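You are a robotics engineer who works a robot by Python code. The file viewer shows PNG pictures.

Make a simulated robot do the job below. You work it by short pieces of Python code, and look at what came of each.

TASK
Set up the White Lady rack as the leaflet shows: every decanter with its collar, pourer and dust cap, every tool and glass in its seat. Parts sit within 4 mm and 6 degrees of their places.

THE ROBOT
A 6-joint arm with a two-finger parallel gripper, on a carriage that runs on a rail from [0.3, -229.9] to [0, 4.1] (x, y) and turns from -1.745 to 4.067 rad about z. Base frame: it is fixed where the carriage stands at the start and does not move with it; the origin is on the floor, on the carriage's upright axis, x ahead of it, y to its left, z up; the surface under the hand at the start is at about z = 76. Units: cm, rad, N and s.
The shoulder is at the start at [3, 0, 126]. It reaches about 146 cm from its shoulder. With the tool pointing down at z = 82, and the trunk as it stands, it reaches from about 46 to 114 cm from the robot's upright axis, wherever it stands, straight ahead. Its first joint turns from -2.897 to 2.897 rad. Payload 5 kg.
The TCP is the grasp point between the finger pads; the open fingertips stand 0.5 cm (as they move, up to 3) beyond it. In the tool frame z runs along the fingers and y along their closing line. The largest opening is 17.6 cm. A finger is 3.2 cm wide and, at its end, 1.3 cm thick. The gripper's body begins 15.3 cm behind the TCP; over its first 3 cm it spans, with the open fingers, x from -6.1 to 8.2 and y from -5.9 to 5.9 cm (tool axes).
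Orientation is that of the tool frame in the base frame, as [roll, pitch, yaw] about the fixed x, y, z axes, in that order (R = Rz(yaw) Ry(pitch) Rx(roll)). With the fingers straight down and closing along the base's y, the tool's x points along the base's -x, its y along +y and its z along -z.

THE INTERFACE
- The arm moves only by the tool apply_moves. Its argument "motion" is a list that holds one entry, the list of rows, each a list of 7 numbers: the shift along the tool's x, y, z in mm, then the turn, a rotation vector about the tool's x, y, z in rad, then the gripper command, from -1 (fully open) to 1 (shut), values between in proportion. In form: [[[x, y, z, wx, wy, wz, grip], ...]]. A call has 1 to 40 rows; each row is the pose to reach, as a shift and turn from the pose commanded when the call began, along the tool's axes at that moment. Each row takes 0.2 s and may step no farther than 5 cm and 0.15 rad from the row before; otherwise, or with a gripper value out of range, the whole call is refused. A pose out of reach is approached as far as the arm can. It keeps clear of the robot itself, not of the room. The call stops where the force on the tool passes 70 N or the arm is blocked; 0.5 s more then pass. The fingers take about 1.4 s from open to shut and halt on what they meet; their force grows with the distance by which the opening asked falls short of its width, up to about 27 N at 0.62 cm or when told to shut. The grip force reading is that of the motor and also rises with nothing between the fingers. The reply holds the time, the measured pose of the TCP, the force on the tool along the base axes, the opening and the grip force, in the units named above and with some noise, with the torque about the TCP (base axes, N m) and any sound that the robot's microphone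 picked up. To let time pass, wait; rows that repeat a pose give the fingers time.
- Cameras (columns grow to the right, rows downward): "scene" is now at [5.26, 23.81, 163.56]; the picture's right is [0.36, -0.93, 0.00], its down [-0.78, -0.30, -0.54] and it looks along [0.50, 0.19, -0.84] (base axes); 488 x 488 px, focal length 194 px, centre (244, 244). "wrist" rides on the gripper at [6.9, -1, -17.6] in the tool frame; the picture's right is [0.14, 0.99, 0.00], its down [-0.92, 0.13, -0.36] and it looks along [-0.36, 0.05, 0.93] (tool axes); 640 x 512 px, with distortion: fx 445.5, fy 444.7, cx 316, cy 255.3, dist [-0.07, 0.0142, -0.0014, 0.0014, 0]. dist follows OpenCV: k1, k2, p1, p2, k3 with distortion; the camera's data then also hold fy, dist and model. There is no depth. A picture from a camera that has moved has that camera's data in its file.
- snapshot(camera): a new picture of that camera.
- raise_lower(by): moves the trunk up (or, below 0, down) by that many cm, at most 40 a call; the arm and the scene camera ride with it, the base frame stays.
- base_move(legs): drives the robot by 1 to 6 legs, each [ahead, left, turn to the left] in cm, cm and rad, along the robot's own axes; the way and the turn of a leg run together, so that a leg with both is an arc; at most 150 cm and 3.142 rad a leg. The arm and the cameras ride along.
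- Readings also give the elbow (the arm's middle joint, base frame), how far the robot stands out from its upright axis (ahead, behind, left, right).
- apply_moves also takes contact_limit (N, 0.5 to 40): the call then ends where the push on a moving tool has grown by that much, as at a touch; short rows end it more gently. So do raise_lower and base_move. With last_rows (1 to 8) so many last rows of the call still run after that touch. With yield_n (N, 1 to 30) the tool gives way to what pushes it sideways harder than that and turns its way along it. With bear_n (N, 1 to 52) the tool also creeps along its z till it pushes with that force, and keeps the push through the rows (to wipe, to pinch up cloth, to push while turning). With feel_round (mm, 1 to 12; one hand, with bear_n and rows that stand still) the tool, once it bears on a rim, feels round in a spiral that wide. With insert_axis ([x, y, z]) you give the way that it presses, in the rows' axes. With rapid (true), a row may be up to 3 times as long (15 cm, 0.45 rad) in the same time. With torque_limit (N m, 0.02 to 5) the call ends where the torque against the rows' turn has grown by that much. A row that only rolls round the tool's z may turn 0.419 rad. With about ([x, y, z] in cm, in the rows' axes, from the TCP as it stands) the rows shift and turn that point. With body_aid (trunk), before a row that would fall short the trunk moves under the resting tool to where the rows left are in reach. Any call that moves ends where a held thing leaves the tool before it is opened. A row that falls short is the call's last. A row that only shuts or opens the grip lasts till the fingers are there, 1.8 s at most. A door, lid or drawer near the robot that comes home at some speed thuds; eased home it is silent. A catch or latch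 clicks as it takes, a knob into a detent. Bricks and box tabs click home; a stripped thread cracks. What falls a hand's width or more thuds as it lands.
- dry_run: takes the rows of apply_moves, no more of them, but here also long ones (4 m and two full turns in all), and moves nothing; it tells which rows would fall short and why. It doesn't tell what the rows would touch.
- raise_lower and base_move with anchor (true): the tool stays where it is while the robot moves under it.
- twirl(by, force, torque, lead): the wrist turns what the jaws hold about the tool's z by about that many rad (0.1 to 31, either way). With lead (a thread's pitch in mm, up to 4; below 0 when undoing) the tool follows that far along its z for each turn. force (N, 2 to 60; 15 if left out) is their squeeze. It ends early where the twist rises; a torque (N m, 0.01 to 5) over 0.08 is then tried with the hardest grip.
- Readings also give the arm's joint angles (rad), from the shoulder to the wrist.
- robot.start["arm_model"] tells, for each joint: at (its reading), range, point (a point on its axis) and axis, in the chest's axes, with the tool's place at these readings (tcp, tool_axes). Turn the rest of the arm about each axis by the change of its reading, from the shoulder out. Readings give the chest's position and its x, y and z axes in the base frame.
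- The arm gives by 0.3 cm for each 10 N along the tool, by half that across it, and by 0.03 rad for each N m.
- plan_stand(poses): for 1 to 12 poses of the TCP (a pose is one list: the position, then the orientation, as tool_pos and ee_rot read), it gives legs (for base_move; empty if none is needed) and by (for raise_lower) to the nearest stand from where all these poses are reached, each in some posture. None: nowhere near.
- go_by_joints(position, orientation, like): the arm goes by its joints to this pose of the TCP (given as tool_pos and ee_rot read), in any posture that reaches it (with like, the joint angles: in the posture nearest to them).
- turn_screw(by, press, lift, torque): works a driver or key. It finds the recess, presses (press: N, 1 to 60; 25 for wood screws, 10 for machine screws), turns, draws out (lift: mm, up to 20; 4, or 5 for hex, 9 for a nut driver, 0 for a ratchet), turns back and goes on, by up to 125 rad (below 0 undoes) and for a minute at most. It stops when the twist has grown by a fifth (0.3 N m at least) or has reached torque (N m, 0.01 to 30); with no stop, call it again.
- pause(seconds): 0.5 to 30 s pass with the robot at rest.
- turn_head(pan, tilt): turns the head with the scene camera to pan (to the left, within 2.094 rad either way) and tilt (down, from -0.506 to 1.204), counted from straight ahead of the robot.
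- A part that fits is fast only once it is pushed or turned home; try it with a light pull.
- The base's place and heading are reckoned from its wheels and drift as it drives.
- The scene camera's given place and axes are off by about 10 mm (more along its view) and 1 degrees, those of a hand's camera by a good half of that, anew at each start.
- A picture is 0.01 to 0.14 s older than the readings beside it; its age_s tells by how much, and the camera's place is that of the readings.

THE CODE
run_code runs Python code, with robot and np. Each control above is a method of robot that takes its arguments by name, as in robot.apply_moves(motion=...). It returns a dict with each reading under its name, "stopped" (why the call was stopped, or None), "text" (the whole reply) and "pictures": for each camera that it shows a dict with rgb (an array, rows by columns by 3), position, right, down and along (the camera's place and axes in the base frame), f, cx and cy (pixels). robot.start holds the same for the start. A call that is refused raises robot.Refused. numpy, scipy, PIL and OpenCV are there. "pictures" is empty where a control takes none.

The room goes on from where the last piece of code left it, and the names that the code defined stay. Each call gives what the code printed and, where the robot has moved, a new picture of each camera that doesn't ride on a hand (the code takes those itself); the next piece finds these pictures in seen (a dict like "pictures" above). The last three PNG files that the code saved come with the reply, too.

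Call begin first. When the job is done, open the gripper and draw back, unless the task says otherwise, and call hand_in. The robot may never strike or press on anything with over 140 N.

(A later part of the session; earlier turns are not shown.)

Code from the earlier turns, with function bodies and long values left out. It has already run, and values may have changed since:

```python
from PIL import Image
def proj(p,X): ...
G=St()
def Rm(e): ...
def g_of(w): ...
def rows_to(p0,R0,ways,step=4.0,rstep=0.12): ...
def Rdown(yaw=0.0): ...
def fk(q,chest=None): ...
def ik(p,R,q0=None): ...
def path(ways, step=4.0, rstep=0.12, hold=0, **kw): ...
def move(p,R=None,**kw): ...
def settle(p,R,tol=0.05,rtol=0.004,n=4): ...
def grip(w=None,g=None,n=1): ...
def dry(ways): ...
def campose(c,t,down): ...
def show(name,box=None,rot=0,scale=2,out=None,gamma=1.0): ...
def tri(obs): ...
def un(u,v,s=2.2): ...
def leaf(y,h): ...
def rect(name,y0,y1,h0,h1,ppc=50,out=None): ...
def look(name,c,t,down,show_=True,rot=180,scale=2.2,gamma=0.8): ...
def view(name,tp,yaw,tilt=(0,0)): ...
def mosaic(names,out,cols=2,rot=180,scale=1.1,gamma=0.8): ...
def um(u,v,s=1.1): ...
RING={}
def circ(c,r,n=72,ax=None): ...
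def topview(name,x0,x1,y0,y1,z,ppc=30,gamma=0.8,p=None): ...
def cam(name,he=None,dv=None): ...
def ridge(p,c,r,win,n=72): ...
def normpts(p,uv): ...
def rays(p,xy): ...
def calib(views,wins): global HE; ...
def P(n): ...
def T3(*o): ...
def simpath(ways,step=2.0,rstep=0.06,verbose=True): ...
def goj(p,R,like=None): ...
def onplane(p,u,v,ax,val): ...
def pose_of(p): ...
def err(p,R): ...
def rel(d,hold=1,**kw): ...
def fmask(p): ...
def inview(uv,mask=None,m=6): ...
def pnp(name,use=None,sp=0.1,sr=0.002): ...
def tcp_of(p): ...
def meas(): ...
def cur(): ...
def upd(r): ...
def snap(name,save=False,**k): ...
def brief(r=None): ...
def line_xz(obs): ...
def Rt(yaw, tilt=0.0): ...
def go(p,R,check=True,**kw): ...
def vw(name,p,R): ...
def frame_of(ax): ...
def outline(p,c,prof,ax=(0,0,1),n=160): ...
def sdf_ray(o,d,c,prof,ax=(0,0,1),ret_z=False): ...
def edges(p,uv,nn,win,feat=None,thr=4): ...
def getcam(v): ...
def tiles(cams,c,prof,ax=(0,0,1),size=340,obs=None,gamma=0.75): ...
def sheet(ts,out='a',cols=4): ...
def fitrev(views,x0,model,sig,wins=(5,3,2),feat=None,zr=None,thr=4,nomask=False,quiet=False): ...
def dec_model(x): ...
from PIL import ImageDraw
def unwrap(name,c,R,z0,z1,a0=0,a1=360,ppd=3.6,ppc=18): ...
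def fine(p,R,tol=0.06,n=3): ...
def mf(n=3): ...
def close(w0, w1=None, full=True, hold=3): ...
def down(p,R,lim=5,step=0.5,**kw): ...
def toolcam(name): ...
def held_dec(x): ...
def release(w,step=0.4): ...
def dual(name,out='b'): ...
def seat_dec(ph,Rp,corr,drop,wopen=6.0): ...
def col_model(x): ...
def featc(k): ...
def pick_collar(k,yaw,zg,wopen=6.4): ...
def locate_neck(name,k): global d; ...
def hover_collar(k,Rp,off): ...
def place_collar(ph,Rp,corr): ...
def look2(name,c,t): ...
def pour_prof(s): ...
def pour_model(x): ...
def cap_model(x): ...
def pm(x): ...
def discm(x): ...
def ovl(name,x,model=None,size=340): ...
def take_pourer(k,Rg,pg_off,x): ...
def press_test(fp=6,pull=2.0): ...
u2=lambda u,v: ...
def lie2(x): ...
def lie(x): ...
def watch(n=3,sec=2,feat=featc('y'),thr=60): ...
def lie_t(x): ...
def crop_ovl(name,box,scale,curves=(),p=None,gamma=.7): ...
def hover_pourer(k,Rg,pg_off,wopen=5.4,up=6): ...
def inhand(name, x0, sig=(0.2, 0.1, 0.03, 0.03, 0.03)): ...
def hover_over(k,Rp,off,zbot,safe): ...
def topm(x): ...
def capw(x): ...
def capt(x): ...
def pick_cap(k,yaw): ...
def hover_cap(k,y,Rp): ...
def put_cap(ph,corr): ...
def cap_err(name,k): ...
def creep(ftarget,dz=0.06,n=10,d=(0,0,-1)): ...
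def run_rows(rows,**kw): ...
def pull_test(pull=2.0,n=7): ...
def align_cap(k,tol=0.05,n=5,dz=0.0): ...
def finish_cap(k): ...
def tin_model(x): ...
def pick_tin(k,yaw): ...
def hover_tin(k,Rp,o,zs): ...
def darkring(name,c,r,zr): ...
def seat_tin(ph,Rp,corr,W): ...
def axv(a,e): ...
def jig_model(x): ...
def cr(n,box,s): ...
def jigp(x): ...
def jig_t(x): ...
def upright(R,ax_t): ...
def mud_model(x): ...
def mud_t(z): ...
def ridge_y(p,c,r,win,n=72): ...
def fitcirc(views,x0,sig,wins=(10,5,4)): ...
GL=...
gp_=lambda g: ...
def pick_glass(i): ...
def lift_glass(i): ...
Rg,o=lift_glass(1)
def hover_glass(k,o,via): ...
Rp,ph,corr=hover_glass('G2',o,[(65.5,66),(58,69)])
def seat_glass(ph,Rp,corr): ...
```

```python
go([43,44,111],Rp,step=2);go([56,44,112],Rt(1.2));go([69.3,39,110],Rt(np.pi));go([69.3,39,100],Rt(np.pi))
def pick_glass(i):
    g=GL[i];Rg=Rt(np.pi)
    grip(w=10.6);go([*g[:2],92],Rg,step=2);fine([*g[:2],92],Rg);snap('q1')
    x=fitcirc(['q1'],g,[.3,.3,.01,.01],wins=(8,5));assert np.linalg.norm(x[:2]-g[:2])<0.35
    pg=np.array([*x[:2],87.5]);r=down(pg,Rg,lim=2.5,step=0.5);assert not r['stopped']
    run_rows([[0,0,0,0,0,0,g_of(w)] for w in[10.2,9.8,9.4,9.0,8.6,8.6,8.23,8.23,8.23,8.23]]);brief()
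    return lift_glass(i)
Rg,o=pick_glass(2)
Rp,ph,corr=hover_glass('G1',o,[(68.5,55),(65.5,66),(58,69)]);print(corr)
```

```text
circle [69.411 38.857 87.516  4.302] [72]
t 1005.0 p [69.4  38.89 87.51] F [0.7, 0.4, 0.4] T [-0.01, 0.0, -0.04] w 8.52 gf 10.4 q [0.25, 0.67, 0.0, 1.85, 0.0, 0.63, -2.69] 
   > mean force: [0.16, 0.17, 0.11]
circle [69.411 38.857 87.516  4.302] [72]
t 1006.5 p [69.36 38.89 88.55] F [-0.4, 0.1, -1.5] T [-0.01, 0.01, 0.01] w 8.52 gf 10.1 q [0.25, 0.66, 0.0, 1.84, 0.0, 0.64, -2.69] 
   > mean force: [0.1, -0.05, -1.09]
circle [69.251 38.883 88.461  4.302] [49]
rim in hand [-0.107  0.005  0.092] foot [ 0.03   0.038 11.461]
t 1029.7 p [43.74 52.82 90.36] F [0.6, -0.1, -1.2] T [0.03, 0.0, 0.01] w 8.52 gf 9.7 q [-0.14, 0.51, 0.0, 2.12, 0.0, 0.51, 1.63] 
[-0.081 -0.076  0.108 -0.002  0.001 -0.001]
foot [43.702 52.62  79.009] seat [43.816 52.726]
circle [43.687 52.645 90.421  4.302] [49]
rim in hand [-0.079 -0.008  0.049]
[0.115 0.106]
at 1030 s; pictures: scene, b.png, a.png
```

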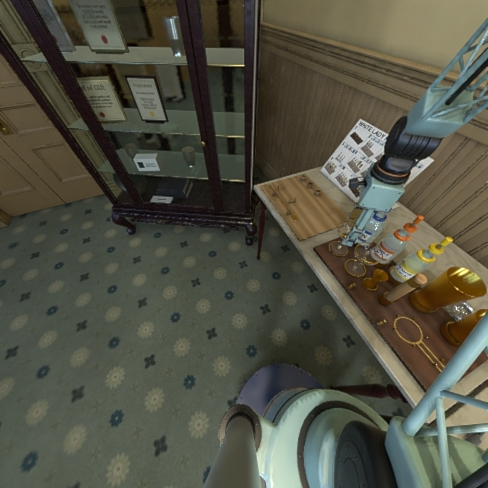

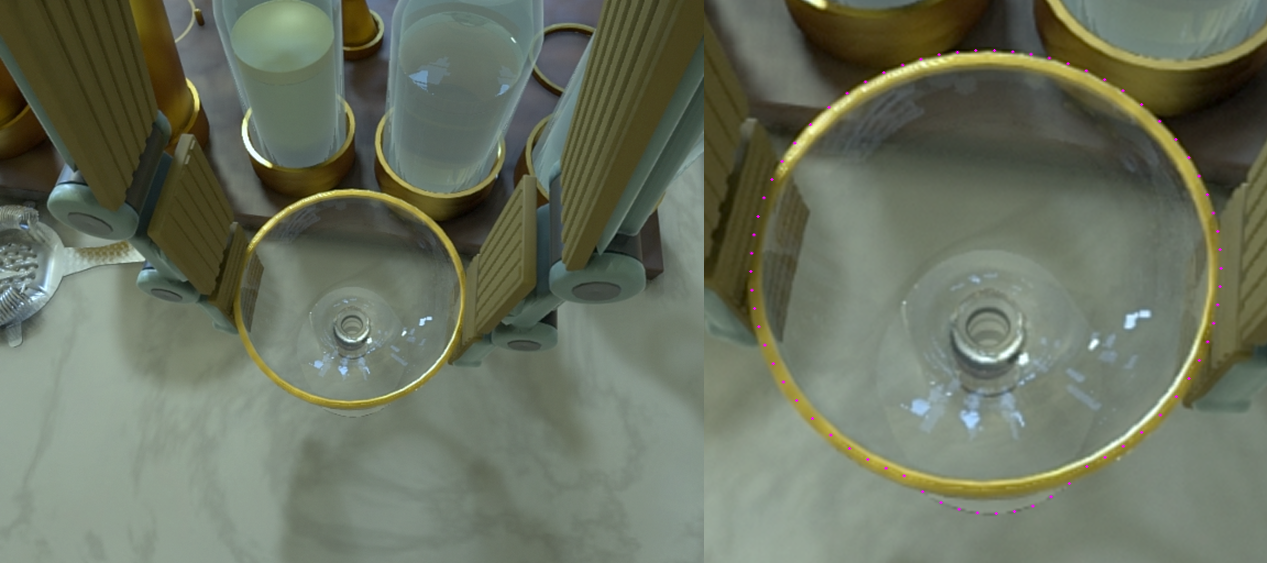

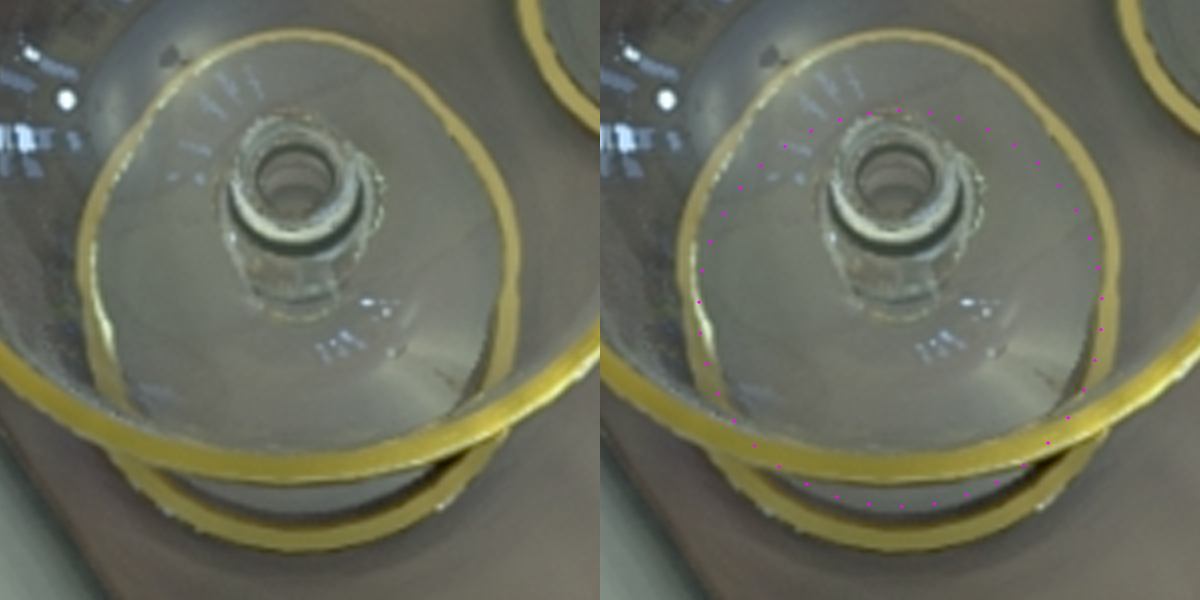

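```python
if seat_glass(ph,Rp,[0.13,0.0]):
    x=fitcirc(['k5'],[*RING['G1'][:2],89.1,4.302],[.3,.3,.3,.005],wins=(8,5));print(x[:2]-RING['G1'][:2])
    x=fitcirc(['k5'],[*RING['G2'][:2],89.1,4.302],[.3,.3,.3,.005],wins=(8,5));print(x[:2]-RING['G2'][:2])
```

```text
t 1032.3 p [43.73 52.81 89.21] F [-0.5, 0.2, -0.5] T [-0.01, -0.01, 0.01] w 8.52 gf 10.0 q [-0.14, 0.53, 0.0, 2.12, -0.0, 0.49, 1.63] STOP stopped in row 11: the force on the tool changed by as much as was asked; the commanded pose now lies on the row's line, as far along as the tool got
   > stopped in row 11: the force on the tool changed by as much as was asked; the commanded pose now lies on the row's line, as far along as the tool got
went 1.1475385553724777
  z 89.16 [-0.13 -0.13  0.07]
circle [43.835 52.796 89.173  4.302] [72]
[0.019 0.069]
circle [43.839 42.773 89.164  4.302] [35]
[0.018 0.049]
at 1037 s; pictures: scene, b.png
```

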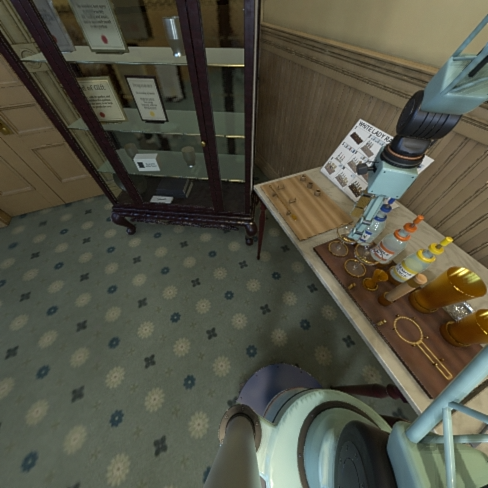

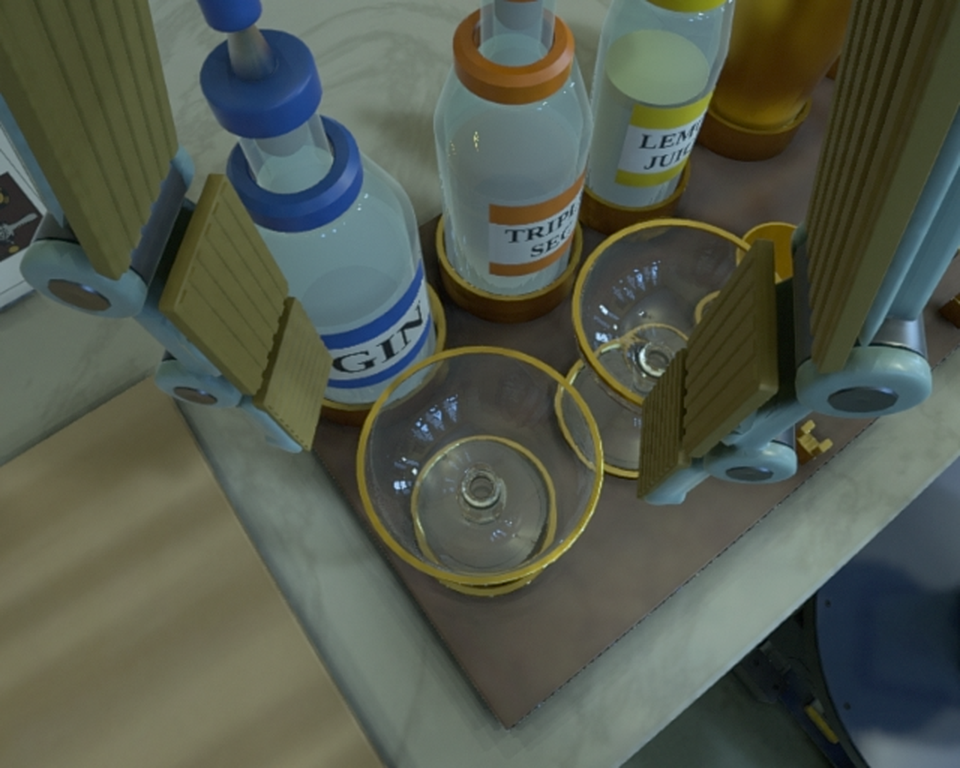

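```python
def gridview(name,x0,x1,y0,y1,z,ppc=40,gamma=.7,curves=()):
    im=Image.fromarray(topview(name,x0,x1,y0,y1,z,ppc,gamma,p=P(name)));d=ImageDraw.Draw(im)
    for x in range(int(np.ceil(x0)),int(x1)+1):
        d.line([(0,(x1-x)*ppc),(8,(x1-x)*ppc)],fill=(255,0,255));d.text((10,(x1-x)*ppc-5),str(x),fill=(255,255,255))
    for y in range(int(np.ceil(y0)),int(y1)+1):
        d.line([((y1-y)*ppc,0),((y1-y)*ppc,8)],fill=(255,0,255));d.text(((y1-y)*ppc-5,10),str(y),fill=(255,255,255))
    for C in curves:
        for q in C: u,v=(y1-q[1])*ppc,(x1-q[0])*ppc;d.ellipse([u-1.2,v-1.2,u+1.2,v+1.2],fill=(255,0,255))
    return np.array(im)
Image.fromarray(gridview('t3',59,74,6,31,76.25,56)).save('a.png')
Image.fromarray(np.vstack([gridview('c7',36,51,1,26,77.7,45),gridview('c6',36,51,1,26,78.9,45)])).save('b.png')
```

```text
at 1037 s; pictures: a.png, b.png
```

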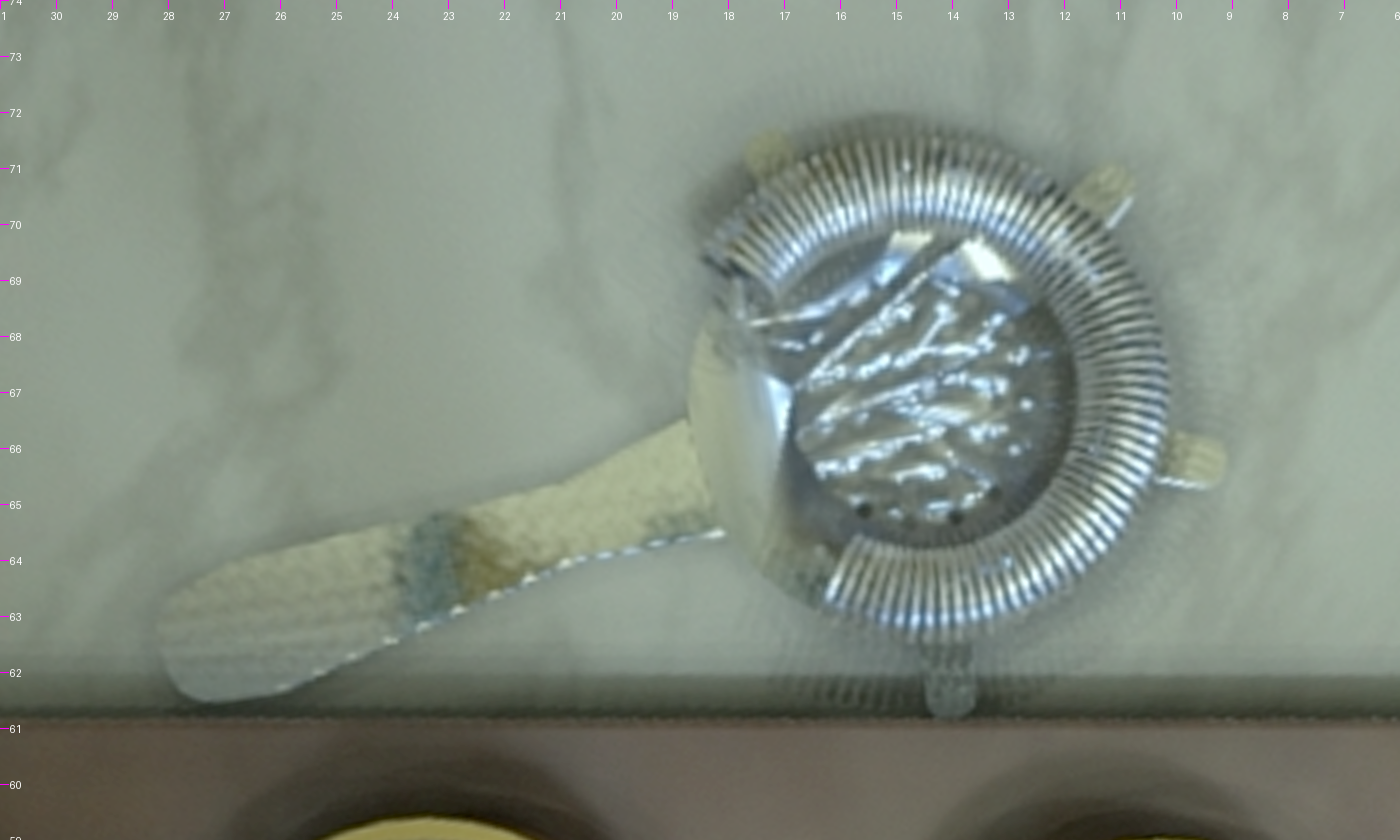

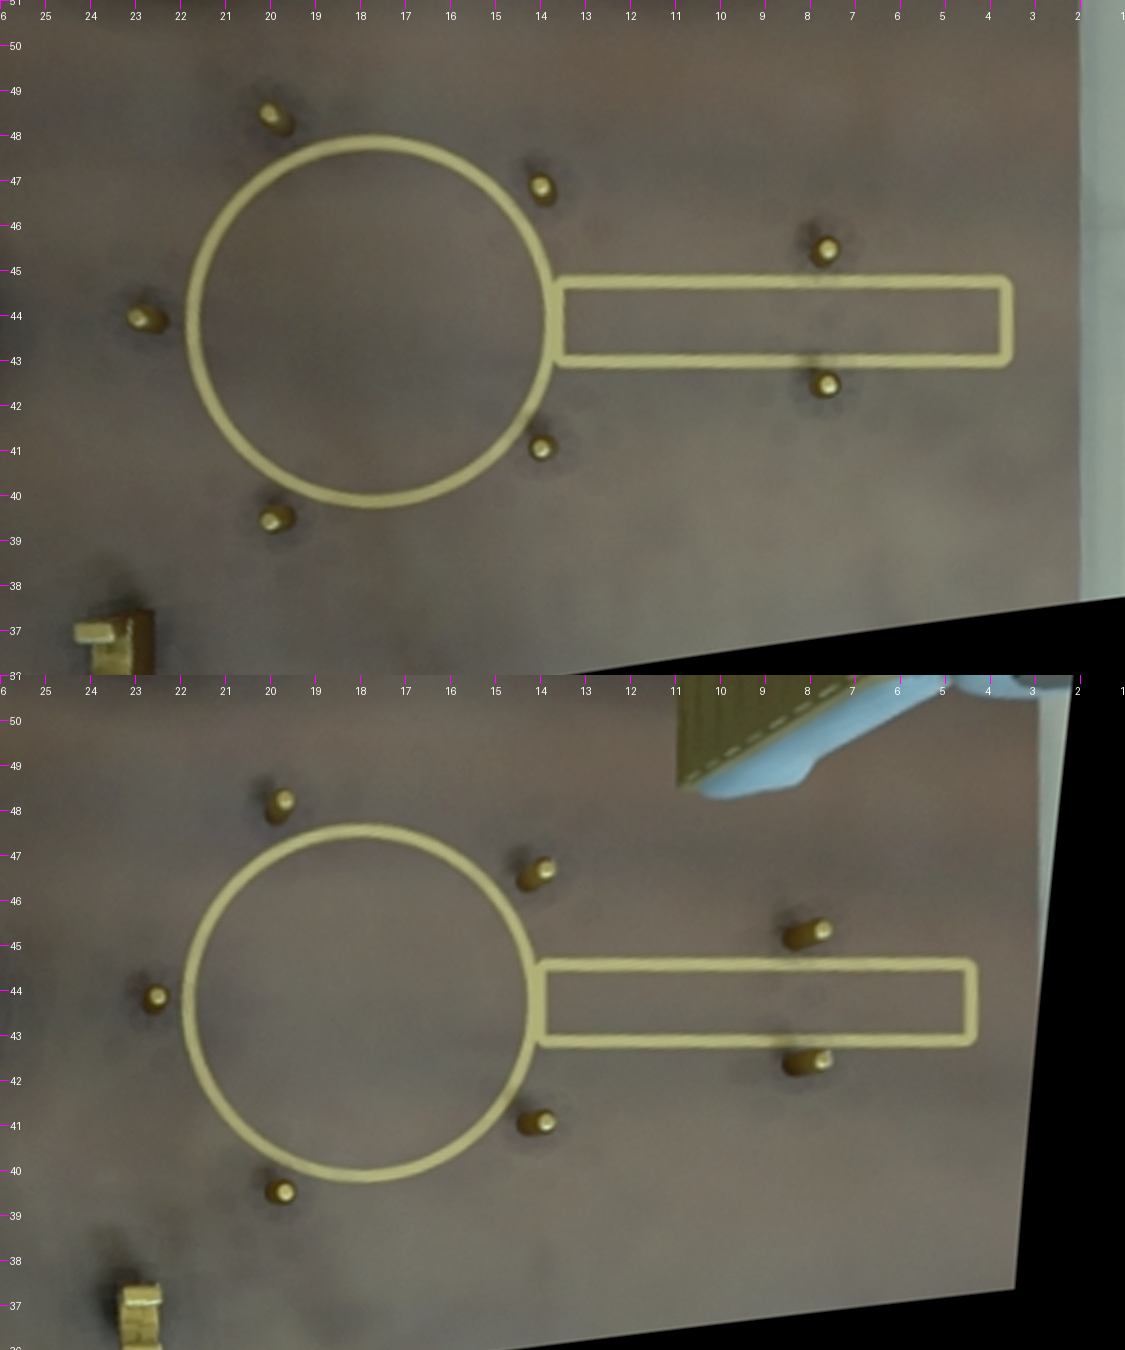

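```python
go([42,54,108],Rt(-np.pi/4),step=2)
def ik_h(p,R,dz,q0=None):
    c=G.last['chest position'];G.last['chest position']=[c[0],c[1],c[2]+dz]
    try: return ik(np.array(p,float),R,q0 if q0 is not None else [0.3,0.5,0,2.4,0,0.3,-1])
    finally: G.last['chest position']=c
for dz in(-4.5,0,10,20,30):
    print(dz,'strainer',*ik_h([43.85,17.2,80.9],Rt(np.pi/2),dz),'| spoon',*ik_h([36.3,30,83],Rt(np.pi/2),dz))
print(G.last['trunk travel left (down, up)'])
Image.fromarray(np.vstack([gridview('c6',32,40,18,44,80.2,50),gridview('c13',32,40,18,44,80.2,50),gridview('c15',32,40,18,44,80.2,50)])).save('b.png')
```

```text
-4.5 strainer [ 0.44   0.447  0.     2.557  0.001  0.138 -1.303] 3.852449795098689e-10 | spoon [ 0.089  0.394  0.     2.566  0.     0.187 -0.952] 0.2167721062782701
0 strainer [ 0.44   0.549  0.     2.566  0.003  0.034 -1.306] 0.2951993805839227 | spoon [ 0.089  0.498  0.     2.566  0.001  0.101 -0.953] 0.956831825873178
10 strainer [ 0.44   0.778  0.     2.566 -0.001 -0.191 -1.302] 0.4718902959733134 | spoon [ 0.089  0.731  0.     2.566 -0.001 -0.119 -0.951] 1.4623102894671005
20 strainer [ 0.44   1.001  0.     2.538 -0.    -0.397 -1.302] 1.8659197078195365e-10 | spoon [ 0.089  0.962  0.     2.566 -0.    -0.376 -0.951] 0.408115119354878
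30 strainer [ 0.44   1.2    0.     2.454 -0.    -0.512 -1.302] 3.8196126004065626e-14 | spoon [ 0.089  1.171  0.     2.5   -0.    -0.53  -0.951] 4.6855549794037355e-14
[-4.8, 30.2]
at 1039 s; pictures: scene, b.png
```

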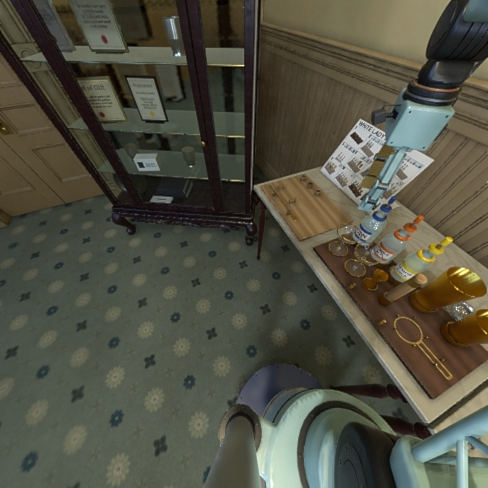

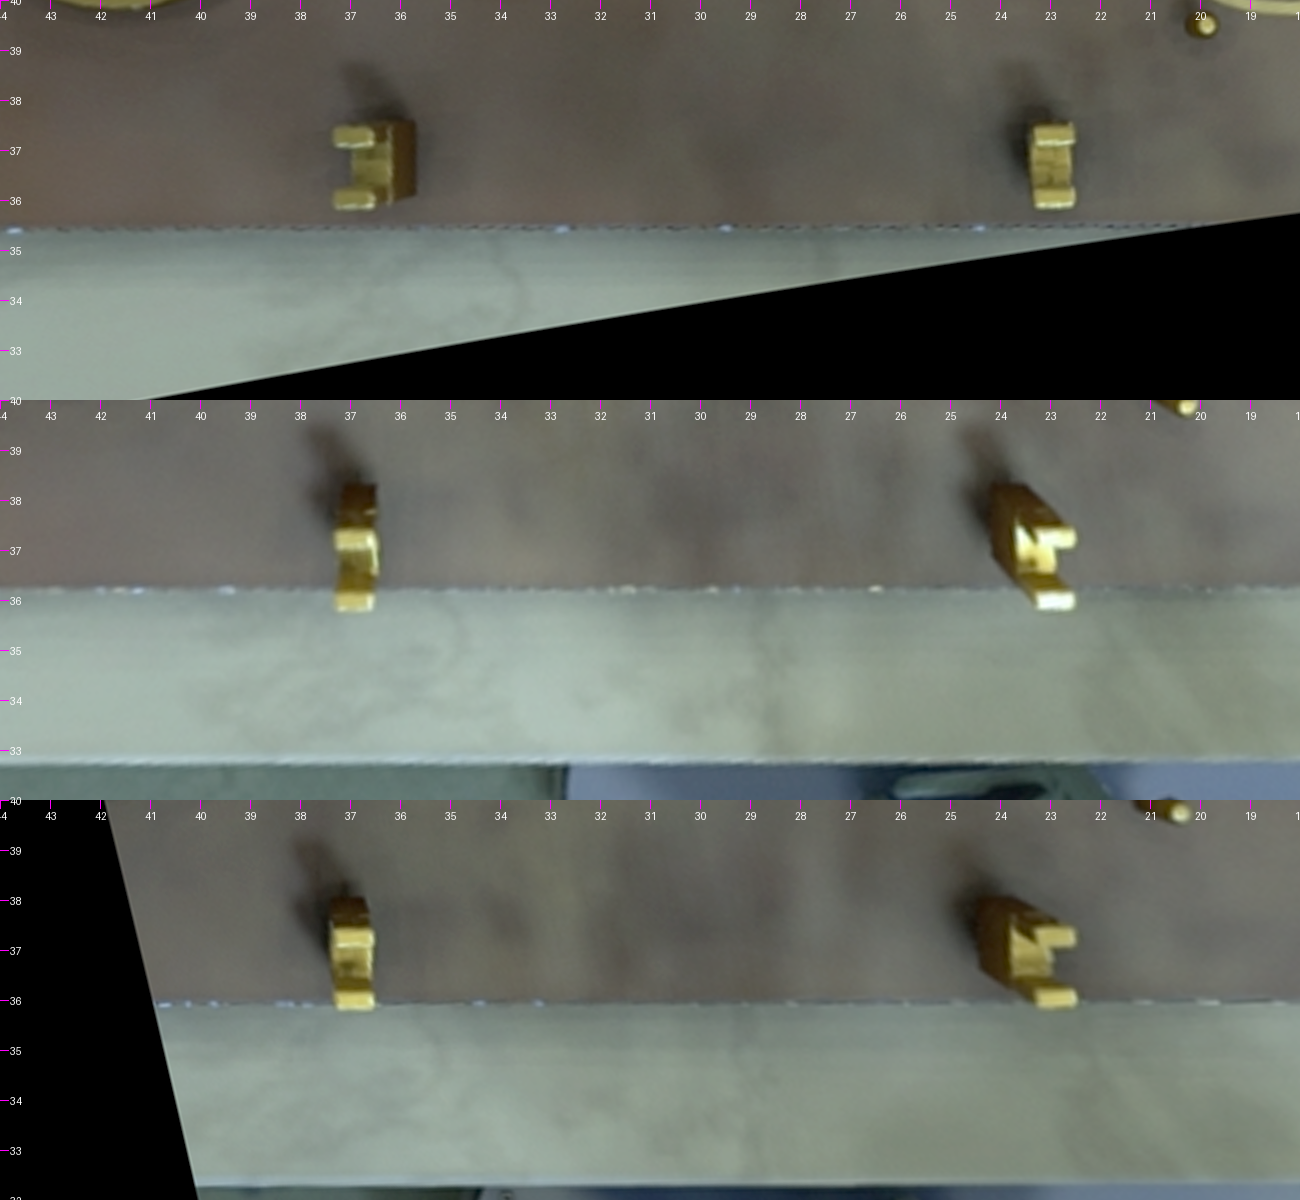

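```python
go([44,56,116],Rt(0));grip(g=-1)
r=upd(robot.base_move(legs=[[-15*np.sin(0.7),-15*np.cos(0.7),0]]));brief();print(r['robot x, y, heading'])
r=upd(robot.raise_lower(by=-4));brief();print(r['chest position'])
res=[]
for n,p_,R_ in[('r1',[44,30,108],Rt(0)),('r2',[42,14,104],Rt(0)),('r3',[42,12,104],Rt(1.2)),('r4',[42,20,106],Rt(-0.8))]:
    vw(n,p_,R_);dv=pnp(n,use=['ST','J','G2','G1','T1','T2','S3','M'] ,sp=0.5,sr=0.004);tv,Rv=tcp_of(P(n));res.append(np.r_[tv-G.p,1000*dv[3:]]);print(res[-1])
mosaic(['r1','r2','r3','r4'],'a')
```

```text
t 1043.3 p [ 44.17  40.79 116.03] F [-0.2, 0.5, 0.3] T [0.01, 0.01, -0.01] w 17.54 gf 0.1 q [-0.17, 0.28, 0.0, 1.82, 0.0, 1.04, 0.87] 
[-0.09, -11.47, 0.704]
t 1044.5 p [ 44.03  40.9  112.13] F [-0.1, -0.1, -0.1] T [-0.02, 0.01, -0.01] w 17.54 gf 0.1 q [-0.17, 0.28, 0.0, 1.82, -0.0, 1.04, 0.88] 
[0.06, -11.36, 104.18]
r1 [ 44.04  29.93 107.94] [-0.04  0.2   0.    2.04  0.    0.9   0.75]
[-0.059 -0.014  0.042 -0.785 -1.986 -0.386]
r2 [ 41.97  14.2  103.94] [0.18 0.09 0.   2.29 0.01 0.75 0.52]
[-0.112 -0.132 -0.085  2.528 -4.913 -0.923]
r3 [ 42.11  11.76 103.96] [ 0.22  0.08  0.    2.31  0.    0.76 -0.72]
[-0.168 -0.001 -0.033  1.217 -4.656 -0.71 ]
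r4 [ 42.01  20.1  106.07] [ 0.07  0.12  0.    2.21 -0.    0.81  1.44]
[-0.193 -0.002 -0.038  0.751 -3.288 -0.246]
at 1054 s; pictures: scene, a.png
```

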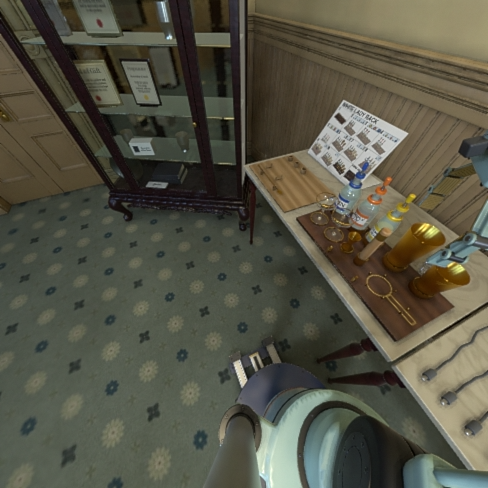

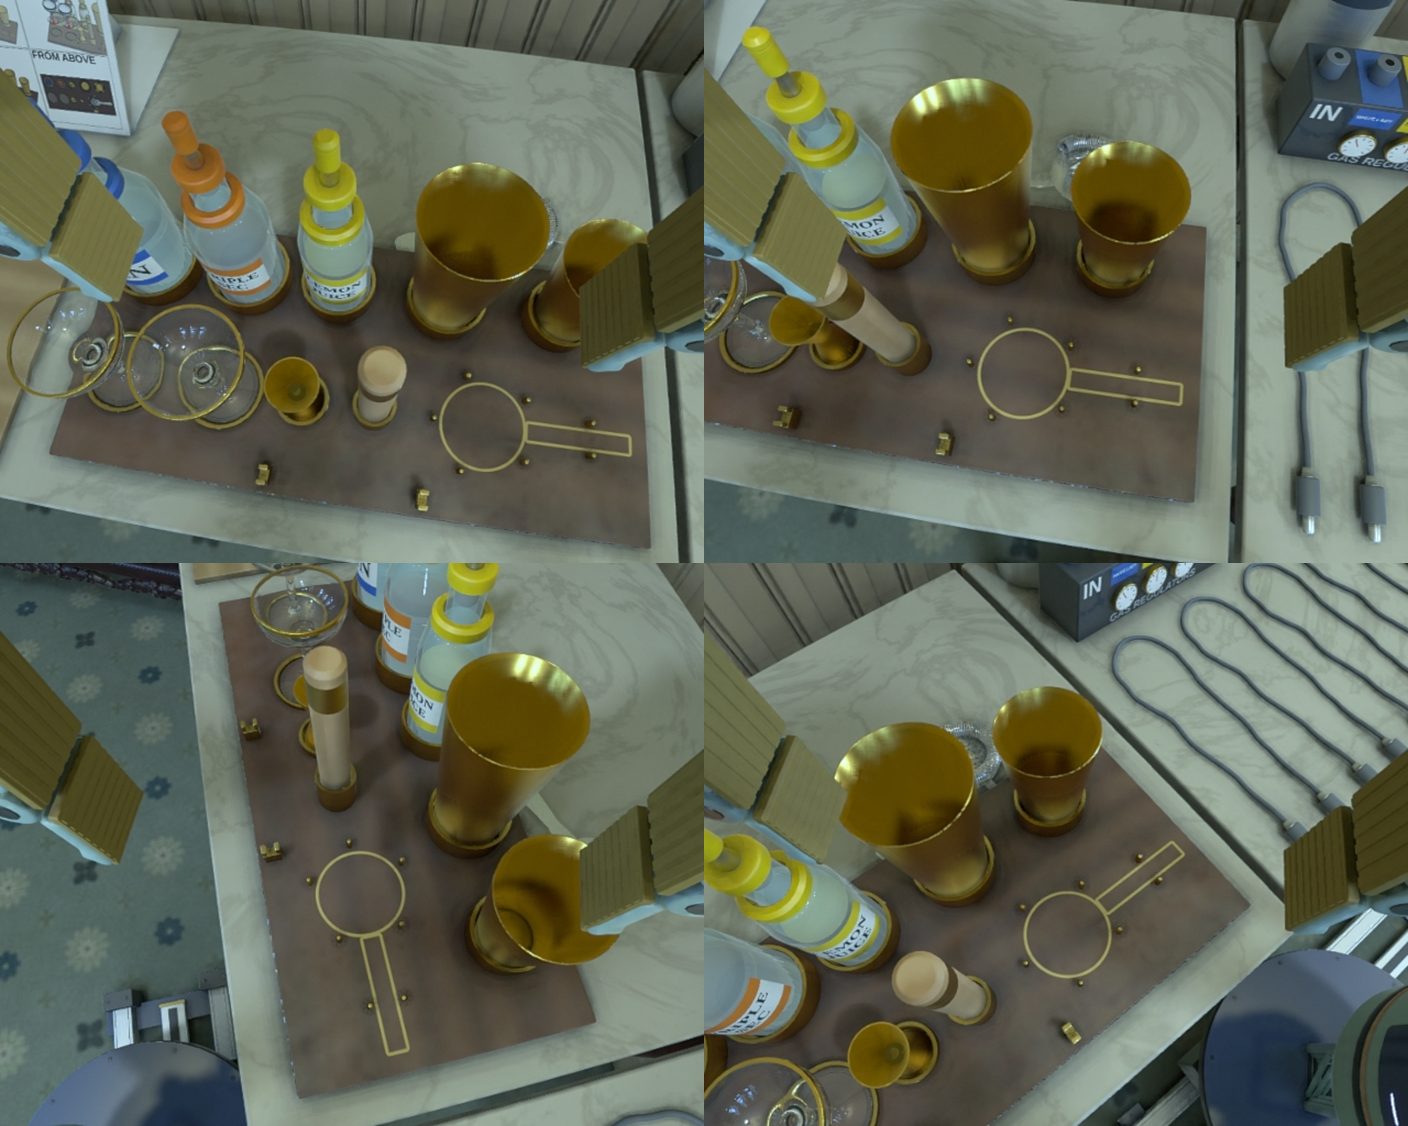

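```python
for n in['r1','r2','r3','r4']:
    dv=pnp(n,use=['ST'],sp=0.5,sr=0.0003);print(n,dv)
go([52,14,110],Rt(0.3));grip(w=10.0);Rg=Rt(np.radians(132.7))
go([70,14,106],Rg);vw('w1',[67.5,15,92],Rg);vw('w2',[67,14.7,84],Rg)
def coil_prof(x): return [(x[3]+x[5]*np.sin(a),x[4]+x[5]*np.cos(a)) for a in np.linspace(-1.3,1.5,9)]
def coil_model(x): return np.array([x[0],x[1],x[2]]),coil_prof(x),(0,0,1)
CO=fitrev(['w1','w2','t3','t4'],[66.8,14.6,76.05,0.9,3.55,0.75],coil_model,[.2,.2,.001,.2,.2,.1],wins=(5,3,2),thr=3);sheet(tiles(*G.fit[:4],size=560),'a',2)
```

```text
r1 [-0.    -0.038  0.057 -0.     0.    -0.   ]
r2 [ 0.008 -0.069  0.001 -0.     0.    -0.   ]
r3 [-0.041  0.026  0.006  0.     0.     0.   ]
r4 [-0.1    0.027 -0.028  0.     0.    -0.   ]
w1 [67.43 15.   92.09] [ 0.35  0.52  0.    1.93  0.    0.7  -1.96]
w2 [67.12 14.77 84.1 ] [ 0.35  0.61  0.    1.98  0.    0.56 -1.96]
fit [66.871 14.465 76.05   0.868  3.391  0.726] [(130, 0.056), (101, 0.044), (116, 0.044), (96, 0.071)]
at 1064 s; pictures: scene, a.png
```

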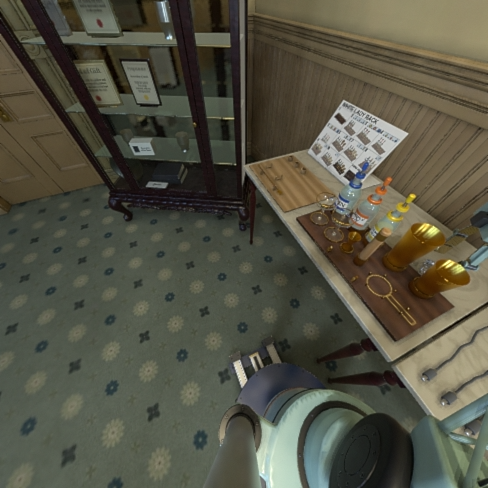

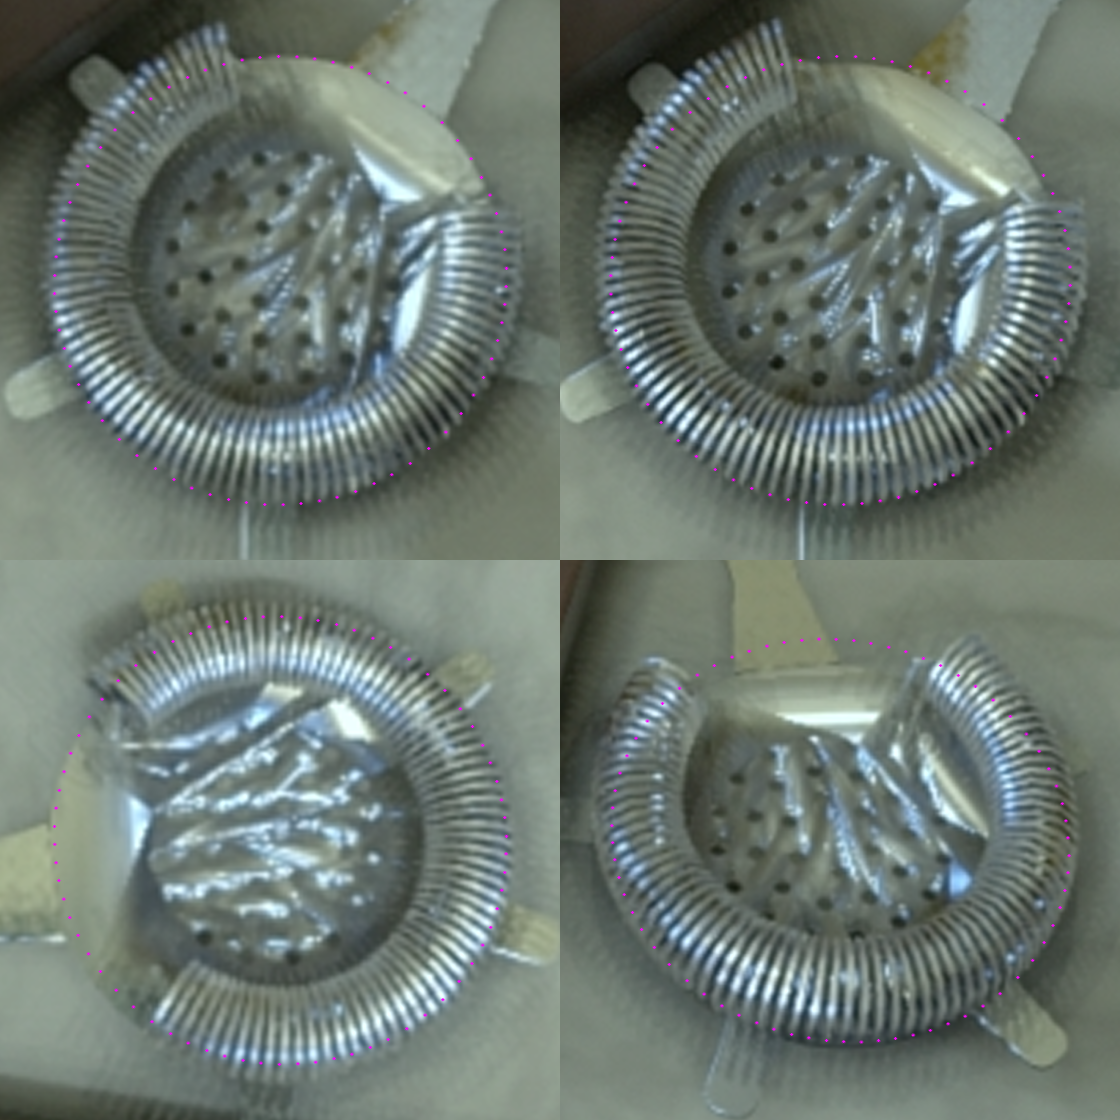

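```python
print(G.p,G.R)
print(RING)
snap('s0')
show('s0')
```

```text
[67.115 14.768 84.101] [[ 0.678 -0.735 -0.   ]
 [-0.735 -0.678 -0.   ]
 [-0.     0.    -1.   ]]
{'S1': array([55.389, 52.436, 80.466,  4.33 ]), 'S2': array([55.406, 42.437, 80.468,  3.948]), 'S3': array([55.419, 33.237, 80.457,  3.455]), 'T1': array([55.439, 22.439, 80.258,  3.704]), 'T2': array([55.458, 10.935, 80.229,  3.354]), 'G1': array([43.816, 52.726, 78.245,  3.759]), 'G2': array([43.82 , 42.725, 78.245,  3.765]), 'J': array([43.826, 34.929, 78.647,  2.335]), 'M': array([43.828, 28.122, 81.65 ,  1.738]), 'ST': array([43.855, 17.731, 77.728,  3.982])}
at 1064 s; pictures: s0.png
```

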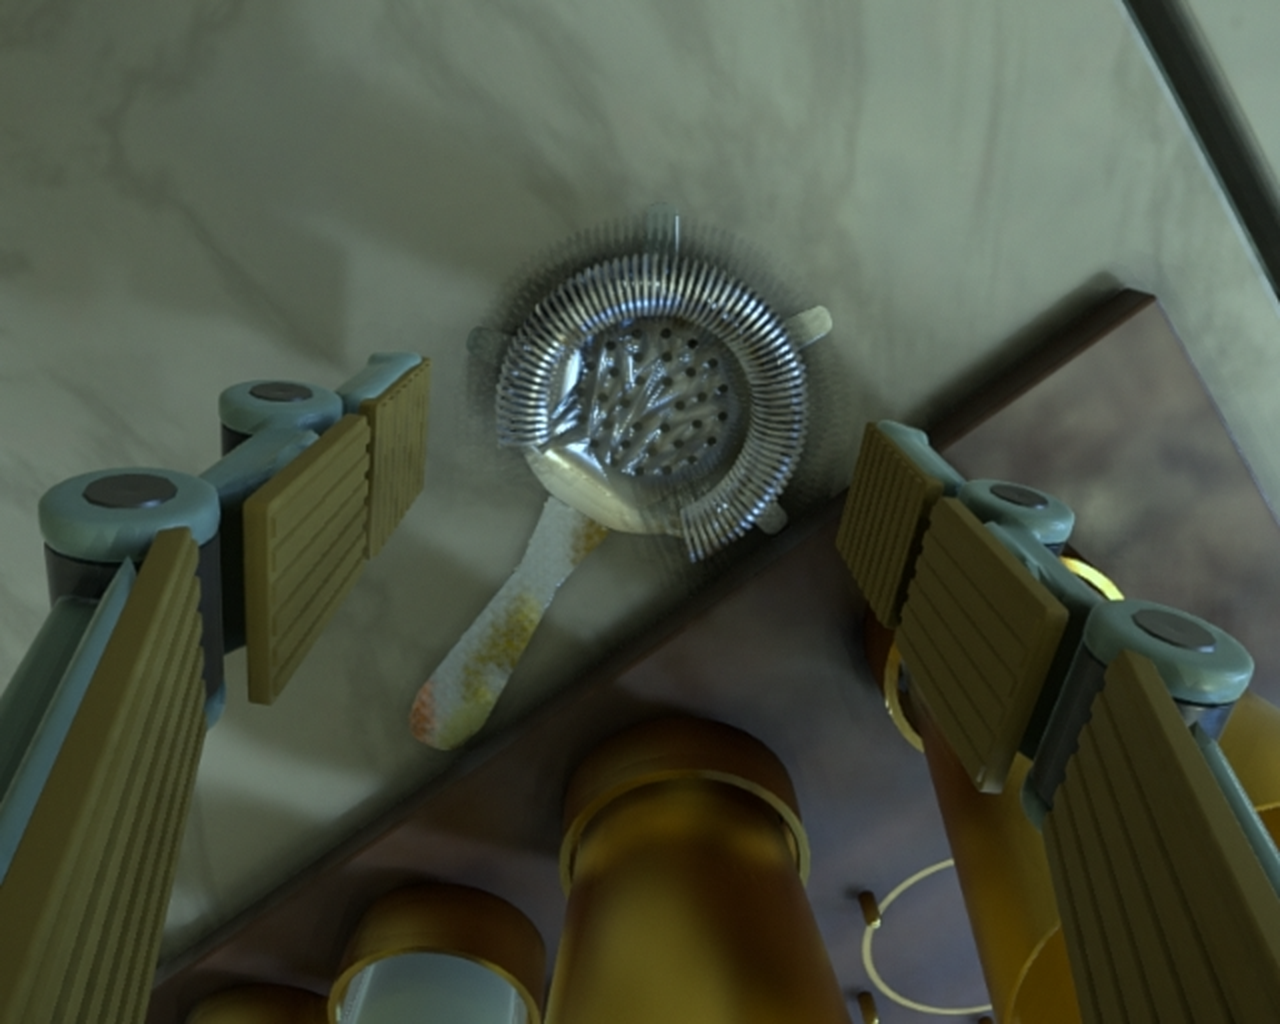

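```python
print(G.last['text'] if isinstance(G.last,dict) else G.last)
r=robot.snapshot(camera='scene')
p=r['pictures']['scene']
from PIL import Image
im=Image.fromarray(p['rgb'])
print(p['position'],p['along'])
def pj(X):
    d=np.array(X)-np.array(p['position']);z=d@np.array(p['along'])
    return p['cx']+p['f']*(d@np.array(p['right']))/z, p['cy']+p['f']*(d@np.array(p['down']))/z
print(pj(G.p))
im.resize((976,976),Image.LANCZOS).save('sc.png')
```

```text
t: 1064.1
tool_pos: [67.26, 14.62, 84.05]
ee_rot: [3.14, 0.001, -0.825]
wrist_force: [0.2, 1.1, -0.1]
mean force: [0.23, 0.12, -1.48]
wrist_torque: [0.06, -0.05, 0.02]
grip_width: 10.0
grip_force: 0.1
joint angles: [0.354, 0.607, 0.0, 1.981, 0.0, 0.555, -1.962]
elbow: [40.37, 4.9, 154.79]
joints allow a turn about the tool's z of: [4.887, -1.047]
trunk travel left (down, up): [-0.8, 34.2]
robot x, y, heading: [-0.22, -10.96, 0.709]
stands out: [76.1, 167.0, 38.8, 192.4]
chest position: [0.05, -11.37, 104.18]
chest axes: [[0.7598, 0.6502, 0.0001], [-0.6502, 0.7598, 0.0], [-0.0001, 0.0, 1.0]]
head pan, tilt: [0.45, 0.949]
[-11.88  10.72 142.04] [ 0.233  0.533 -0.813]
(np.float64(446.6786229695858), np.float64(258.25198806223295))
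at 1064 s; pictures: sc.png
```

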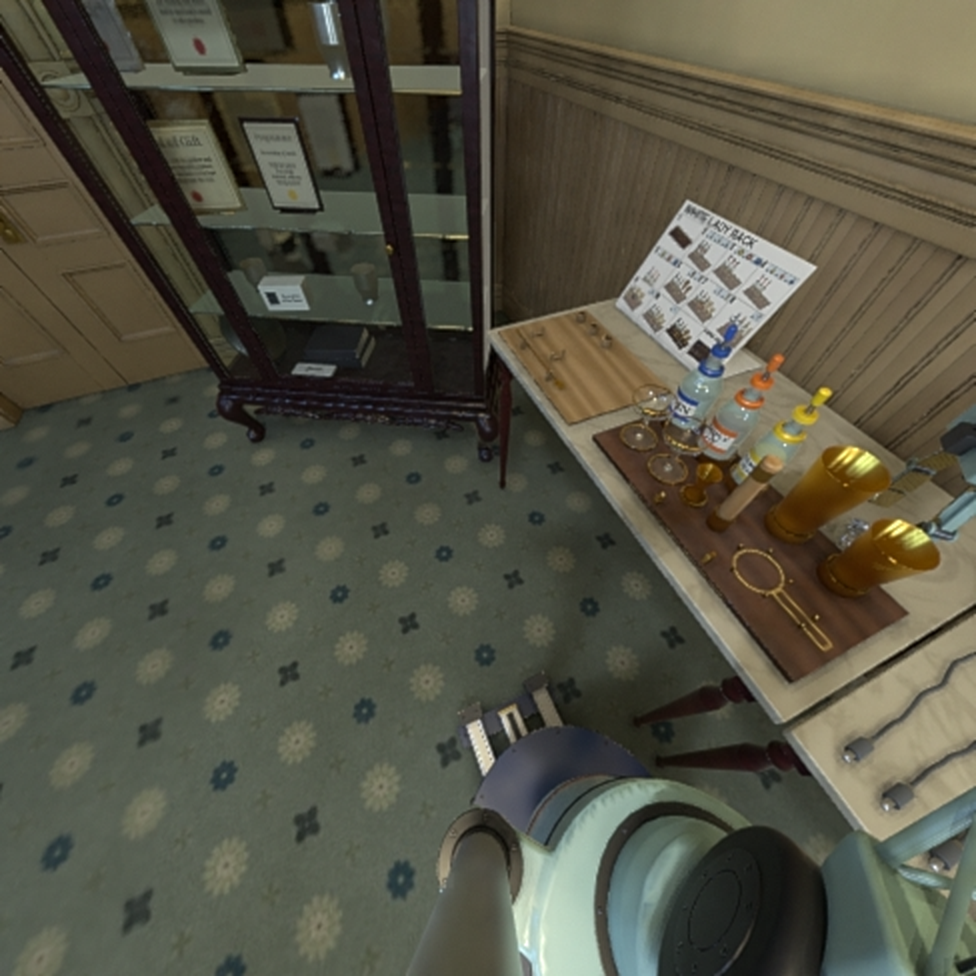

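```python
tc=toolcam('s0')
def onx(p,u,v,x):
    d=rays(p,normpts(p,np.array([[u,v]],float)))[0];o=np.array(p['position'])
    return o+d*(x-o[0])/d[0]
for nm,(u,v) in dict(Rtip_in=(868,423),Rtip_out=(925,430),Rk1=(1018,495),Rk1o=(1075,517),Rk2=(1170,628),Rk2o=(1253,665),Ltip_in=(431,357),Ltip_out=(372,356),Lk1=(280,391),Lk1o=(220,398),Lk2=(130,490),Lk2o=(40,500),Rpad1=(943,487),Rpad2a=(945,497),Rpad2b=(1066,610)).items():
    print(nm,[onx(tc,u/2-.25,v/2-.25,x).round(2) for x in (1.6,)])
```

```text
Rtip_in [array([1.6 , 5.02, 2.34])]
Rtip_out [array([1.6 , 6.43, 2.48])]
Rk1 [array([ 1.6 ,  7.03, -1.49])]
Rk1o [array([ 1.6 ,  7.79, -2.33])]
Rk2 [array([ 1.6 ,  7.12, -6.62])]
Rk2o [array([ 1.6 ,  7.84, -7.45])]
Ltip_in [array([ 1.6 , -5.03,  2.62])]
Ltip_out [array([ 1.6 , -6.2 ,  1.97])]
Lk1 [array([ 1.6 , -6.98, -1.48])]
Lk1o [array([ 1.6 , -7.71, -2.36])]
Lk2 [array([ 1.6 , -7.09, -6.62])]
Lk2o [array([ 1.6 , -7.89, -7.28])]
Rpad1 [array([ 1.6 ,  5.46, -1.66])]
Rpad2a [array([ 1.6 ,  5.3 , -2.24])]
Rpad2b [array([ 1.6 ,  5.63, -6.47])]
at 1064 s; pictures: none, as the robot has not moved
```

```python
R0_=G.R.copy()
go(G.p+np.array([2.0,1.3,0.3]),Rg,step=1.0)
grip(w=3.4)
go([72,16,92],Rg,step=2.5)
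Rp=Rt(np.radians(-72.3+2))
ways=[([72,16,92],Rt(np.radians(a))) for a in (100,60,20,-20,-50,-70.3)]
print(simpath(ways))
```

```text
err 0.00 maxjump 0.06 min|q6| 0.75 end [ 0.358  0.568  0.     1.821 -0.     0.753  1.577]
(2.2196939283152643e-10, np.float64(0.05905239949073726), array([[ 0.361,  0.569,  0.   ,  1.82 , -0.002,  0.754, -1.967],
       [ 0.359,  0.568,  0.   ,  1.821,  0.   ,  0.752, -1.91 ],
       [ 0.358,  0.568,  0.   ,  1.821,  0.   ,  0.753, -1.853],
       [ 0.358,  0.568,  0.   ,  1.821,  0.   ,  0.753, -1.795],
       [ 0.358,  0.568,  0.   ,  1.821,  0.   ,  0.753, -1.738],
       [ 0.358,  0.568,  0.   ,  1.821,  0.   ,  0.753, -1.681],
       [ 0.358,  0.568,  0.   ,  1.821,  0.   ,  0.753, -1.624],
       [ 0.358,  0.568,  0.   ,  1.821, -0.   ,  0.753, -1.567],
       [ 0.358,  0.568,  0.   ,  1.821, -0.   ,  0.753, -1.51 ],
       [ 0.358,  0.568,  0.   ,  1.821, -0.   ,  0.753, -1.453],
       [ 0.358,  0.568,  0.   ,  1.821, -0.   ,  0.753, -1.396],
       [ 0.358,  0.568,  0.   ,  1.821, -0.   ,  0.753, -1.337],
       [ 0.358,  0.568,  0.   ,  1.821, -0.   ,  0.753, -1.279],
       [ 0.358,  0.568,  0.   ,  1.821, -0.   ,  0.753, -1.221],
       [ 0.358,  0.568,  0.   ,  1.821, -0.   ,  0.753, -1.163],
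       [ 0.358,  0.568,  0.   ,  1.821, -0.   ,  0.753, -1.105],
       [ 0.358,  0.568,  0.   ,  1.821, -0.   ,  0.753, -1.047],
       [ 0.358,  0.568,  0.   ,  1.821, -0.   ,  0.753, -0.988],
       [ 0.358,  0.568,  0.   ,  1.821, -0.   ,  0.753, -0.93 ],
       [ 0.358,  0.568,  0.   ,  1.821, -0.   ,  0.753, -0.872],
       [ 0.358,  0.568,  0.   ,  1.821, -0.   ,  0.753, -0.814],
       [ 0.358,  0.568,  0.   ,  1.821, -0.   ,  0.753, -0.756],
       [ 0.358,  0.568,  0.   ,  1.821, -0.   ,  0.753, -0.698],
       [ 0.358,  0.568,  0.   ,  1.821, -0.   ,  0.753, -0.639],
       [ 0.358,  0.568,  0.   ,  1.821, -0.   ,  0.753, -0.581],
       [ 0.358,  0.568,  0.   ,  1.821, -0.   ,  0.753, -0.523],
       [ 0.358,  0.568,  0.   ,  1.821, -0.   ,  0.753, -0.465],
       [ 0.358,  0.568,  0.   ,  1.821, -0.   ,  0.753, -0.407],
       [ 0.358,  0.568,  0.   ,  1.821, -0.   ,  0.753, -0.348],
       [ 0.358,  0.568,  0.   ,  1.821, -0.   ,  0.753, -0.29 ],
       [ 0.358,  0.568,  0.   ,  1.821, -0.   ,  0.753, -0.232],
       [ 0.358,  0.568,  0.   ,  1.821, -0.   ,  0.753, -0.174],
       [ 0.358,  0.568,  0.   ,  1.821, -0.   ,  0.753, -0.116],
       [ 0.358,  0.568,  0.   ,  1.821, -0.   ,  0.753, -0.058],
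       [ 0.358,  0.568,  0.   ,  1.821, -0.   ,  0.753,  0.001],
       [ 0.358,  0.568,  0.   ,  1.821, -0.   ,  0.753,  0.059],
       [ 0.358,  0.568,  0.   ,  1.821, -0.   ,  0.753,  0.117],
       [ 0.358,  0.568,  0.   ,  1.821, -0.   ,  0.753,  0.175],
       [ 0.358,  0.568,  0.   ,  1.821, -0.   ,  0.753,  0.233],
       [ 0.358,  0.568,  0.   ,  1.821, -0.   ,  0.753,  0.291],
       [ 0.358,  0.568,  0.   ,  1.821, -0.   ,  0.753,  0.35 ],
       [ 0.358,  0.568,  0.   ,  1.821, -0.   ,  0.753,  0.408],
       [ 0.358,  0.568,  0.   ,  1.821, -0.   ,  0.753,  0.466],
       [ 0.358,  0.568,  0.   ,  1.821, -0.   ,  0.753,  0.524],
       [ 0.358,  0.568,  0.   ,  1.821, -0.   ,  0.753,  0.582],
       [ 0.358,  0.568,  0.   ,  1.821, -0.   ,  0.753,  0.641],
       [ 0.358,  0.568,  0.   ,  1.821, -0.   ,  0.753,  0.699],
       [ 0.358,  0.568,  0.   ,  1.821, -0.   ,  0.753,  0.757],
       [ 0.358,  0.568,  0.   ,  1.821, -0.   ,  0.753,  0.815],
       [ 0.358,  0.568,  0.   ,  1.821, -0.   ,  0.753,  0.873],
       [ 0.358,  0.568,  0.   ,  1.821, -0.   ,  0.753,  0.931],
       [ 0.358,  0.568,  0.   ,  1.821, -0.   ,  0.753,  0.99 ],
       [ 0.358,  0.568,  0.   ,  1.821, -0.   ,  0.753,  1.048],
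       [ 0.358,  0.568,  0.   ,  1.821, -0.   ,  0.753,  1.106],
       [ 0.358,  0.568,  0.   ,  1.821, -0.   ,  0.753,  1.164],
       [ 0.358,  0.568,  0.   ,  1.821, -0.   ,  0.753,  1.222],
       [ 0.358,  0.568,  0.   ,  1.821, -0.   ,  0.753,  1.281],
       [ 0.358,  0.568,  0.   ,  1.821, -0.   ,  0.753,  1.34 ],
       [ 0.358,  0.568,  0.   ,  1.821, -0.   ,  0.753,  1.4  ],
       [ 0.358,  0.568,  0.   ,  1.821, -0.   ,  0.753,  1.459],
       [ 0.358,  0.568,  0.   ,  1.821, -0.   ,  0.753,  1.518],
       [ 0.358,  0.568,  0.   ,  1.821, -0.   ,  0.753,  1.577]]))
at 1068 s; pictures: scene
```

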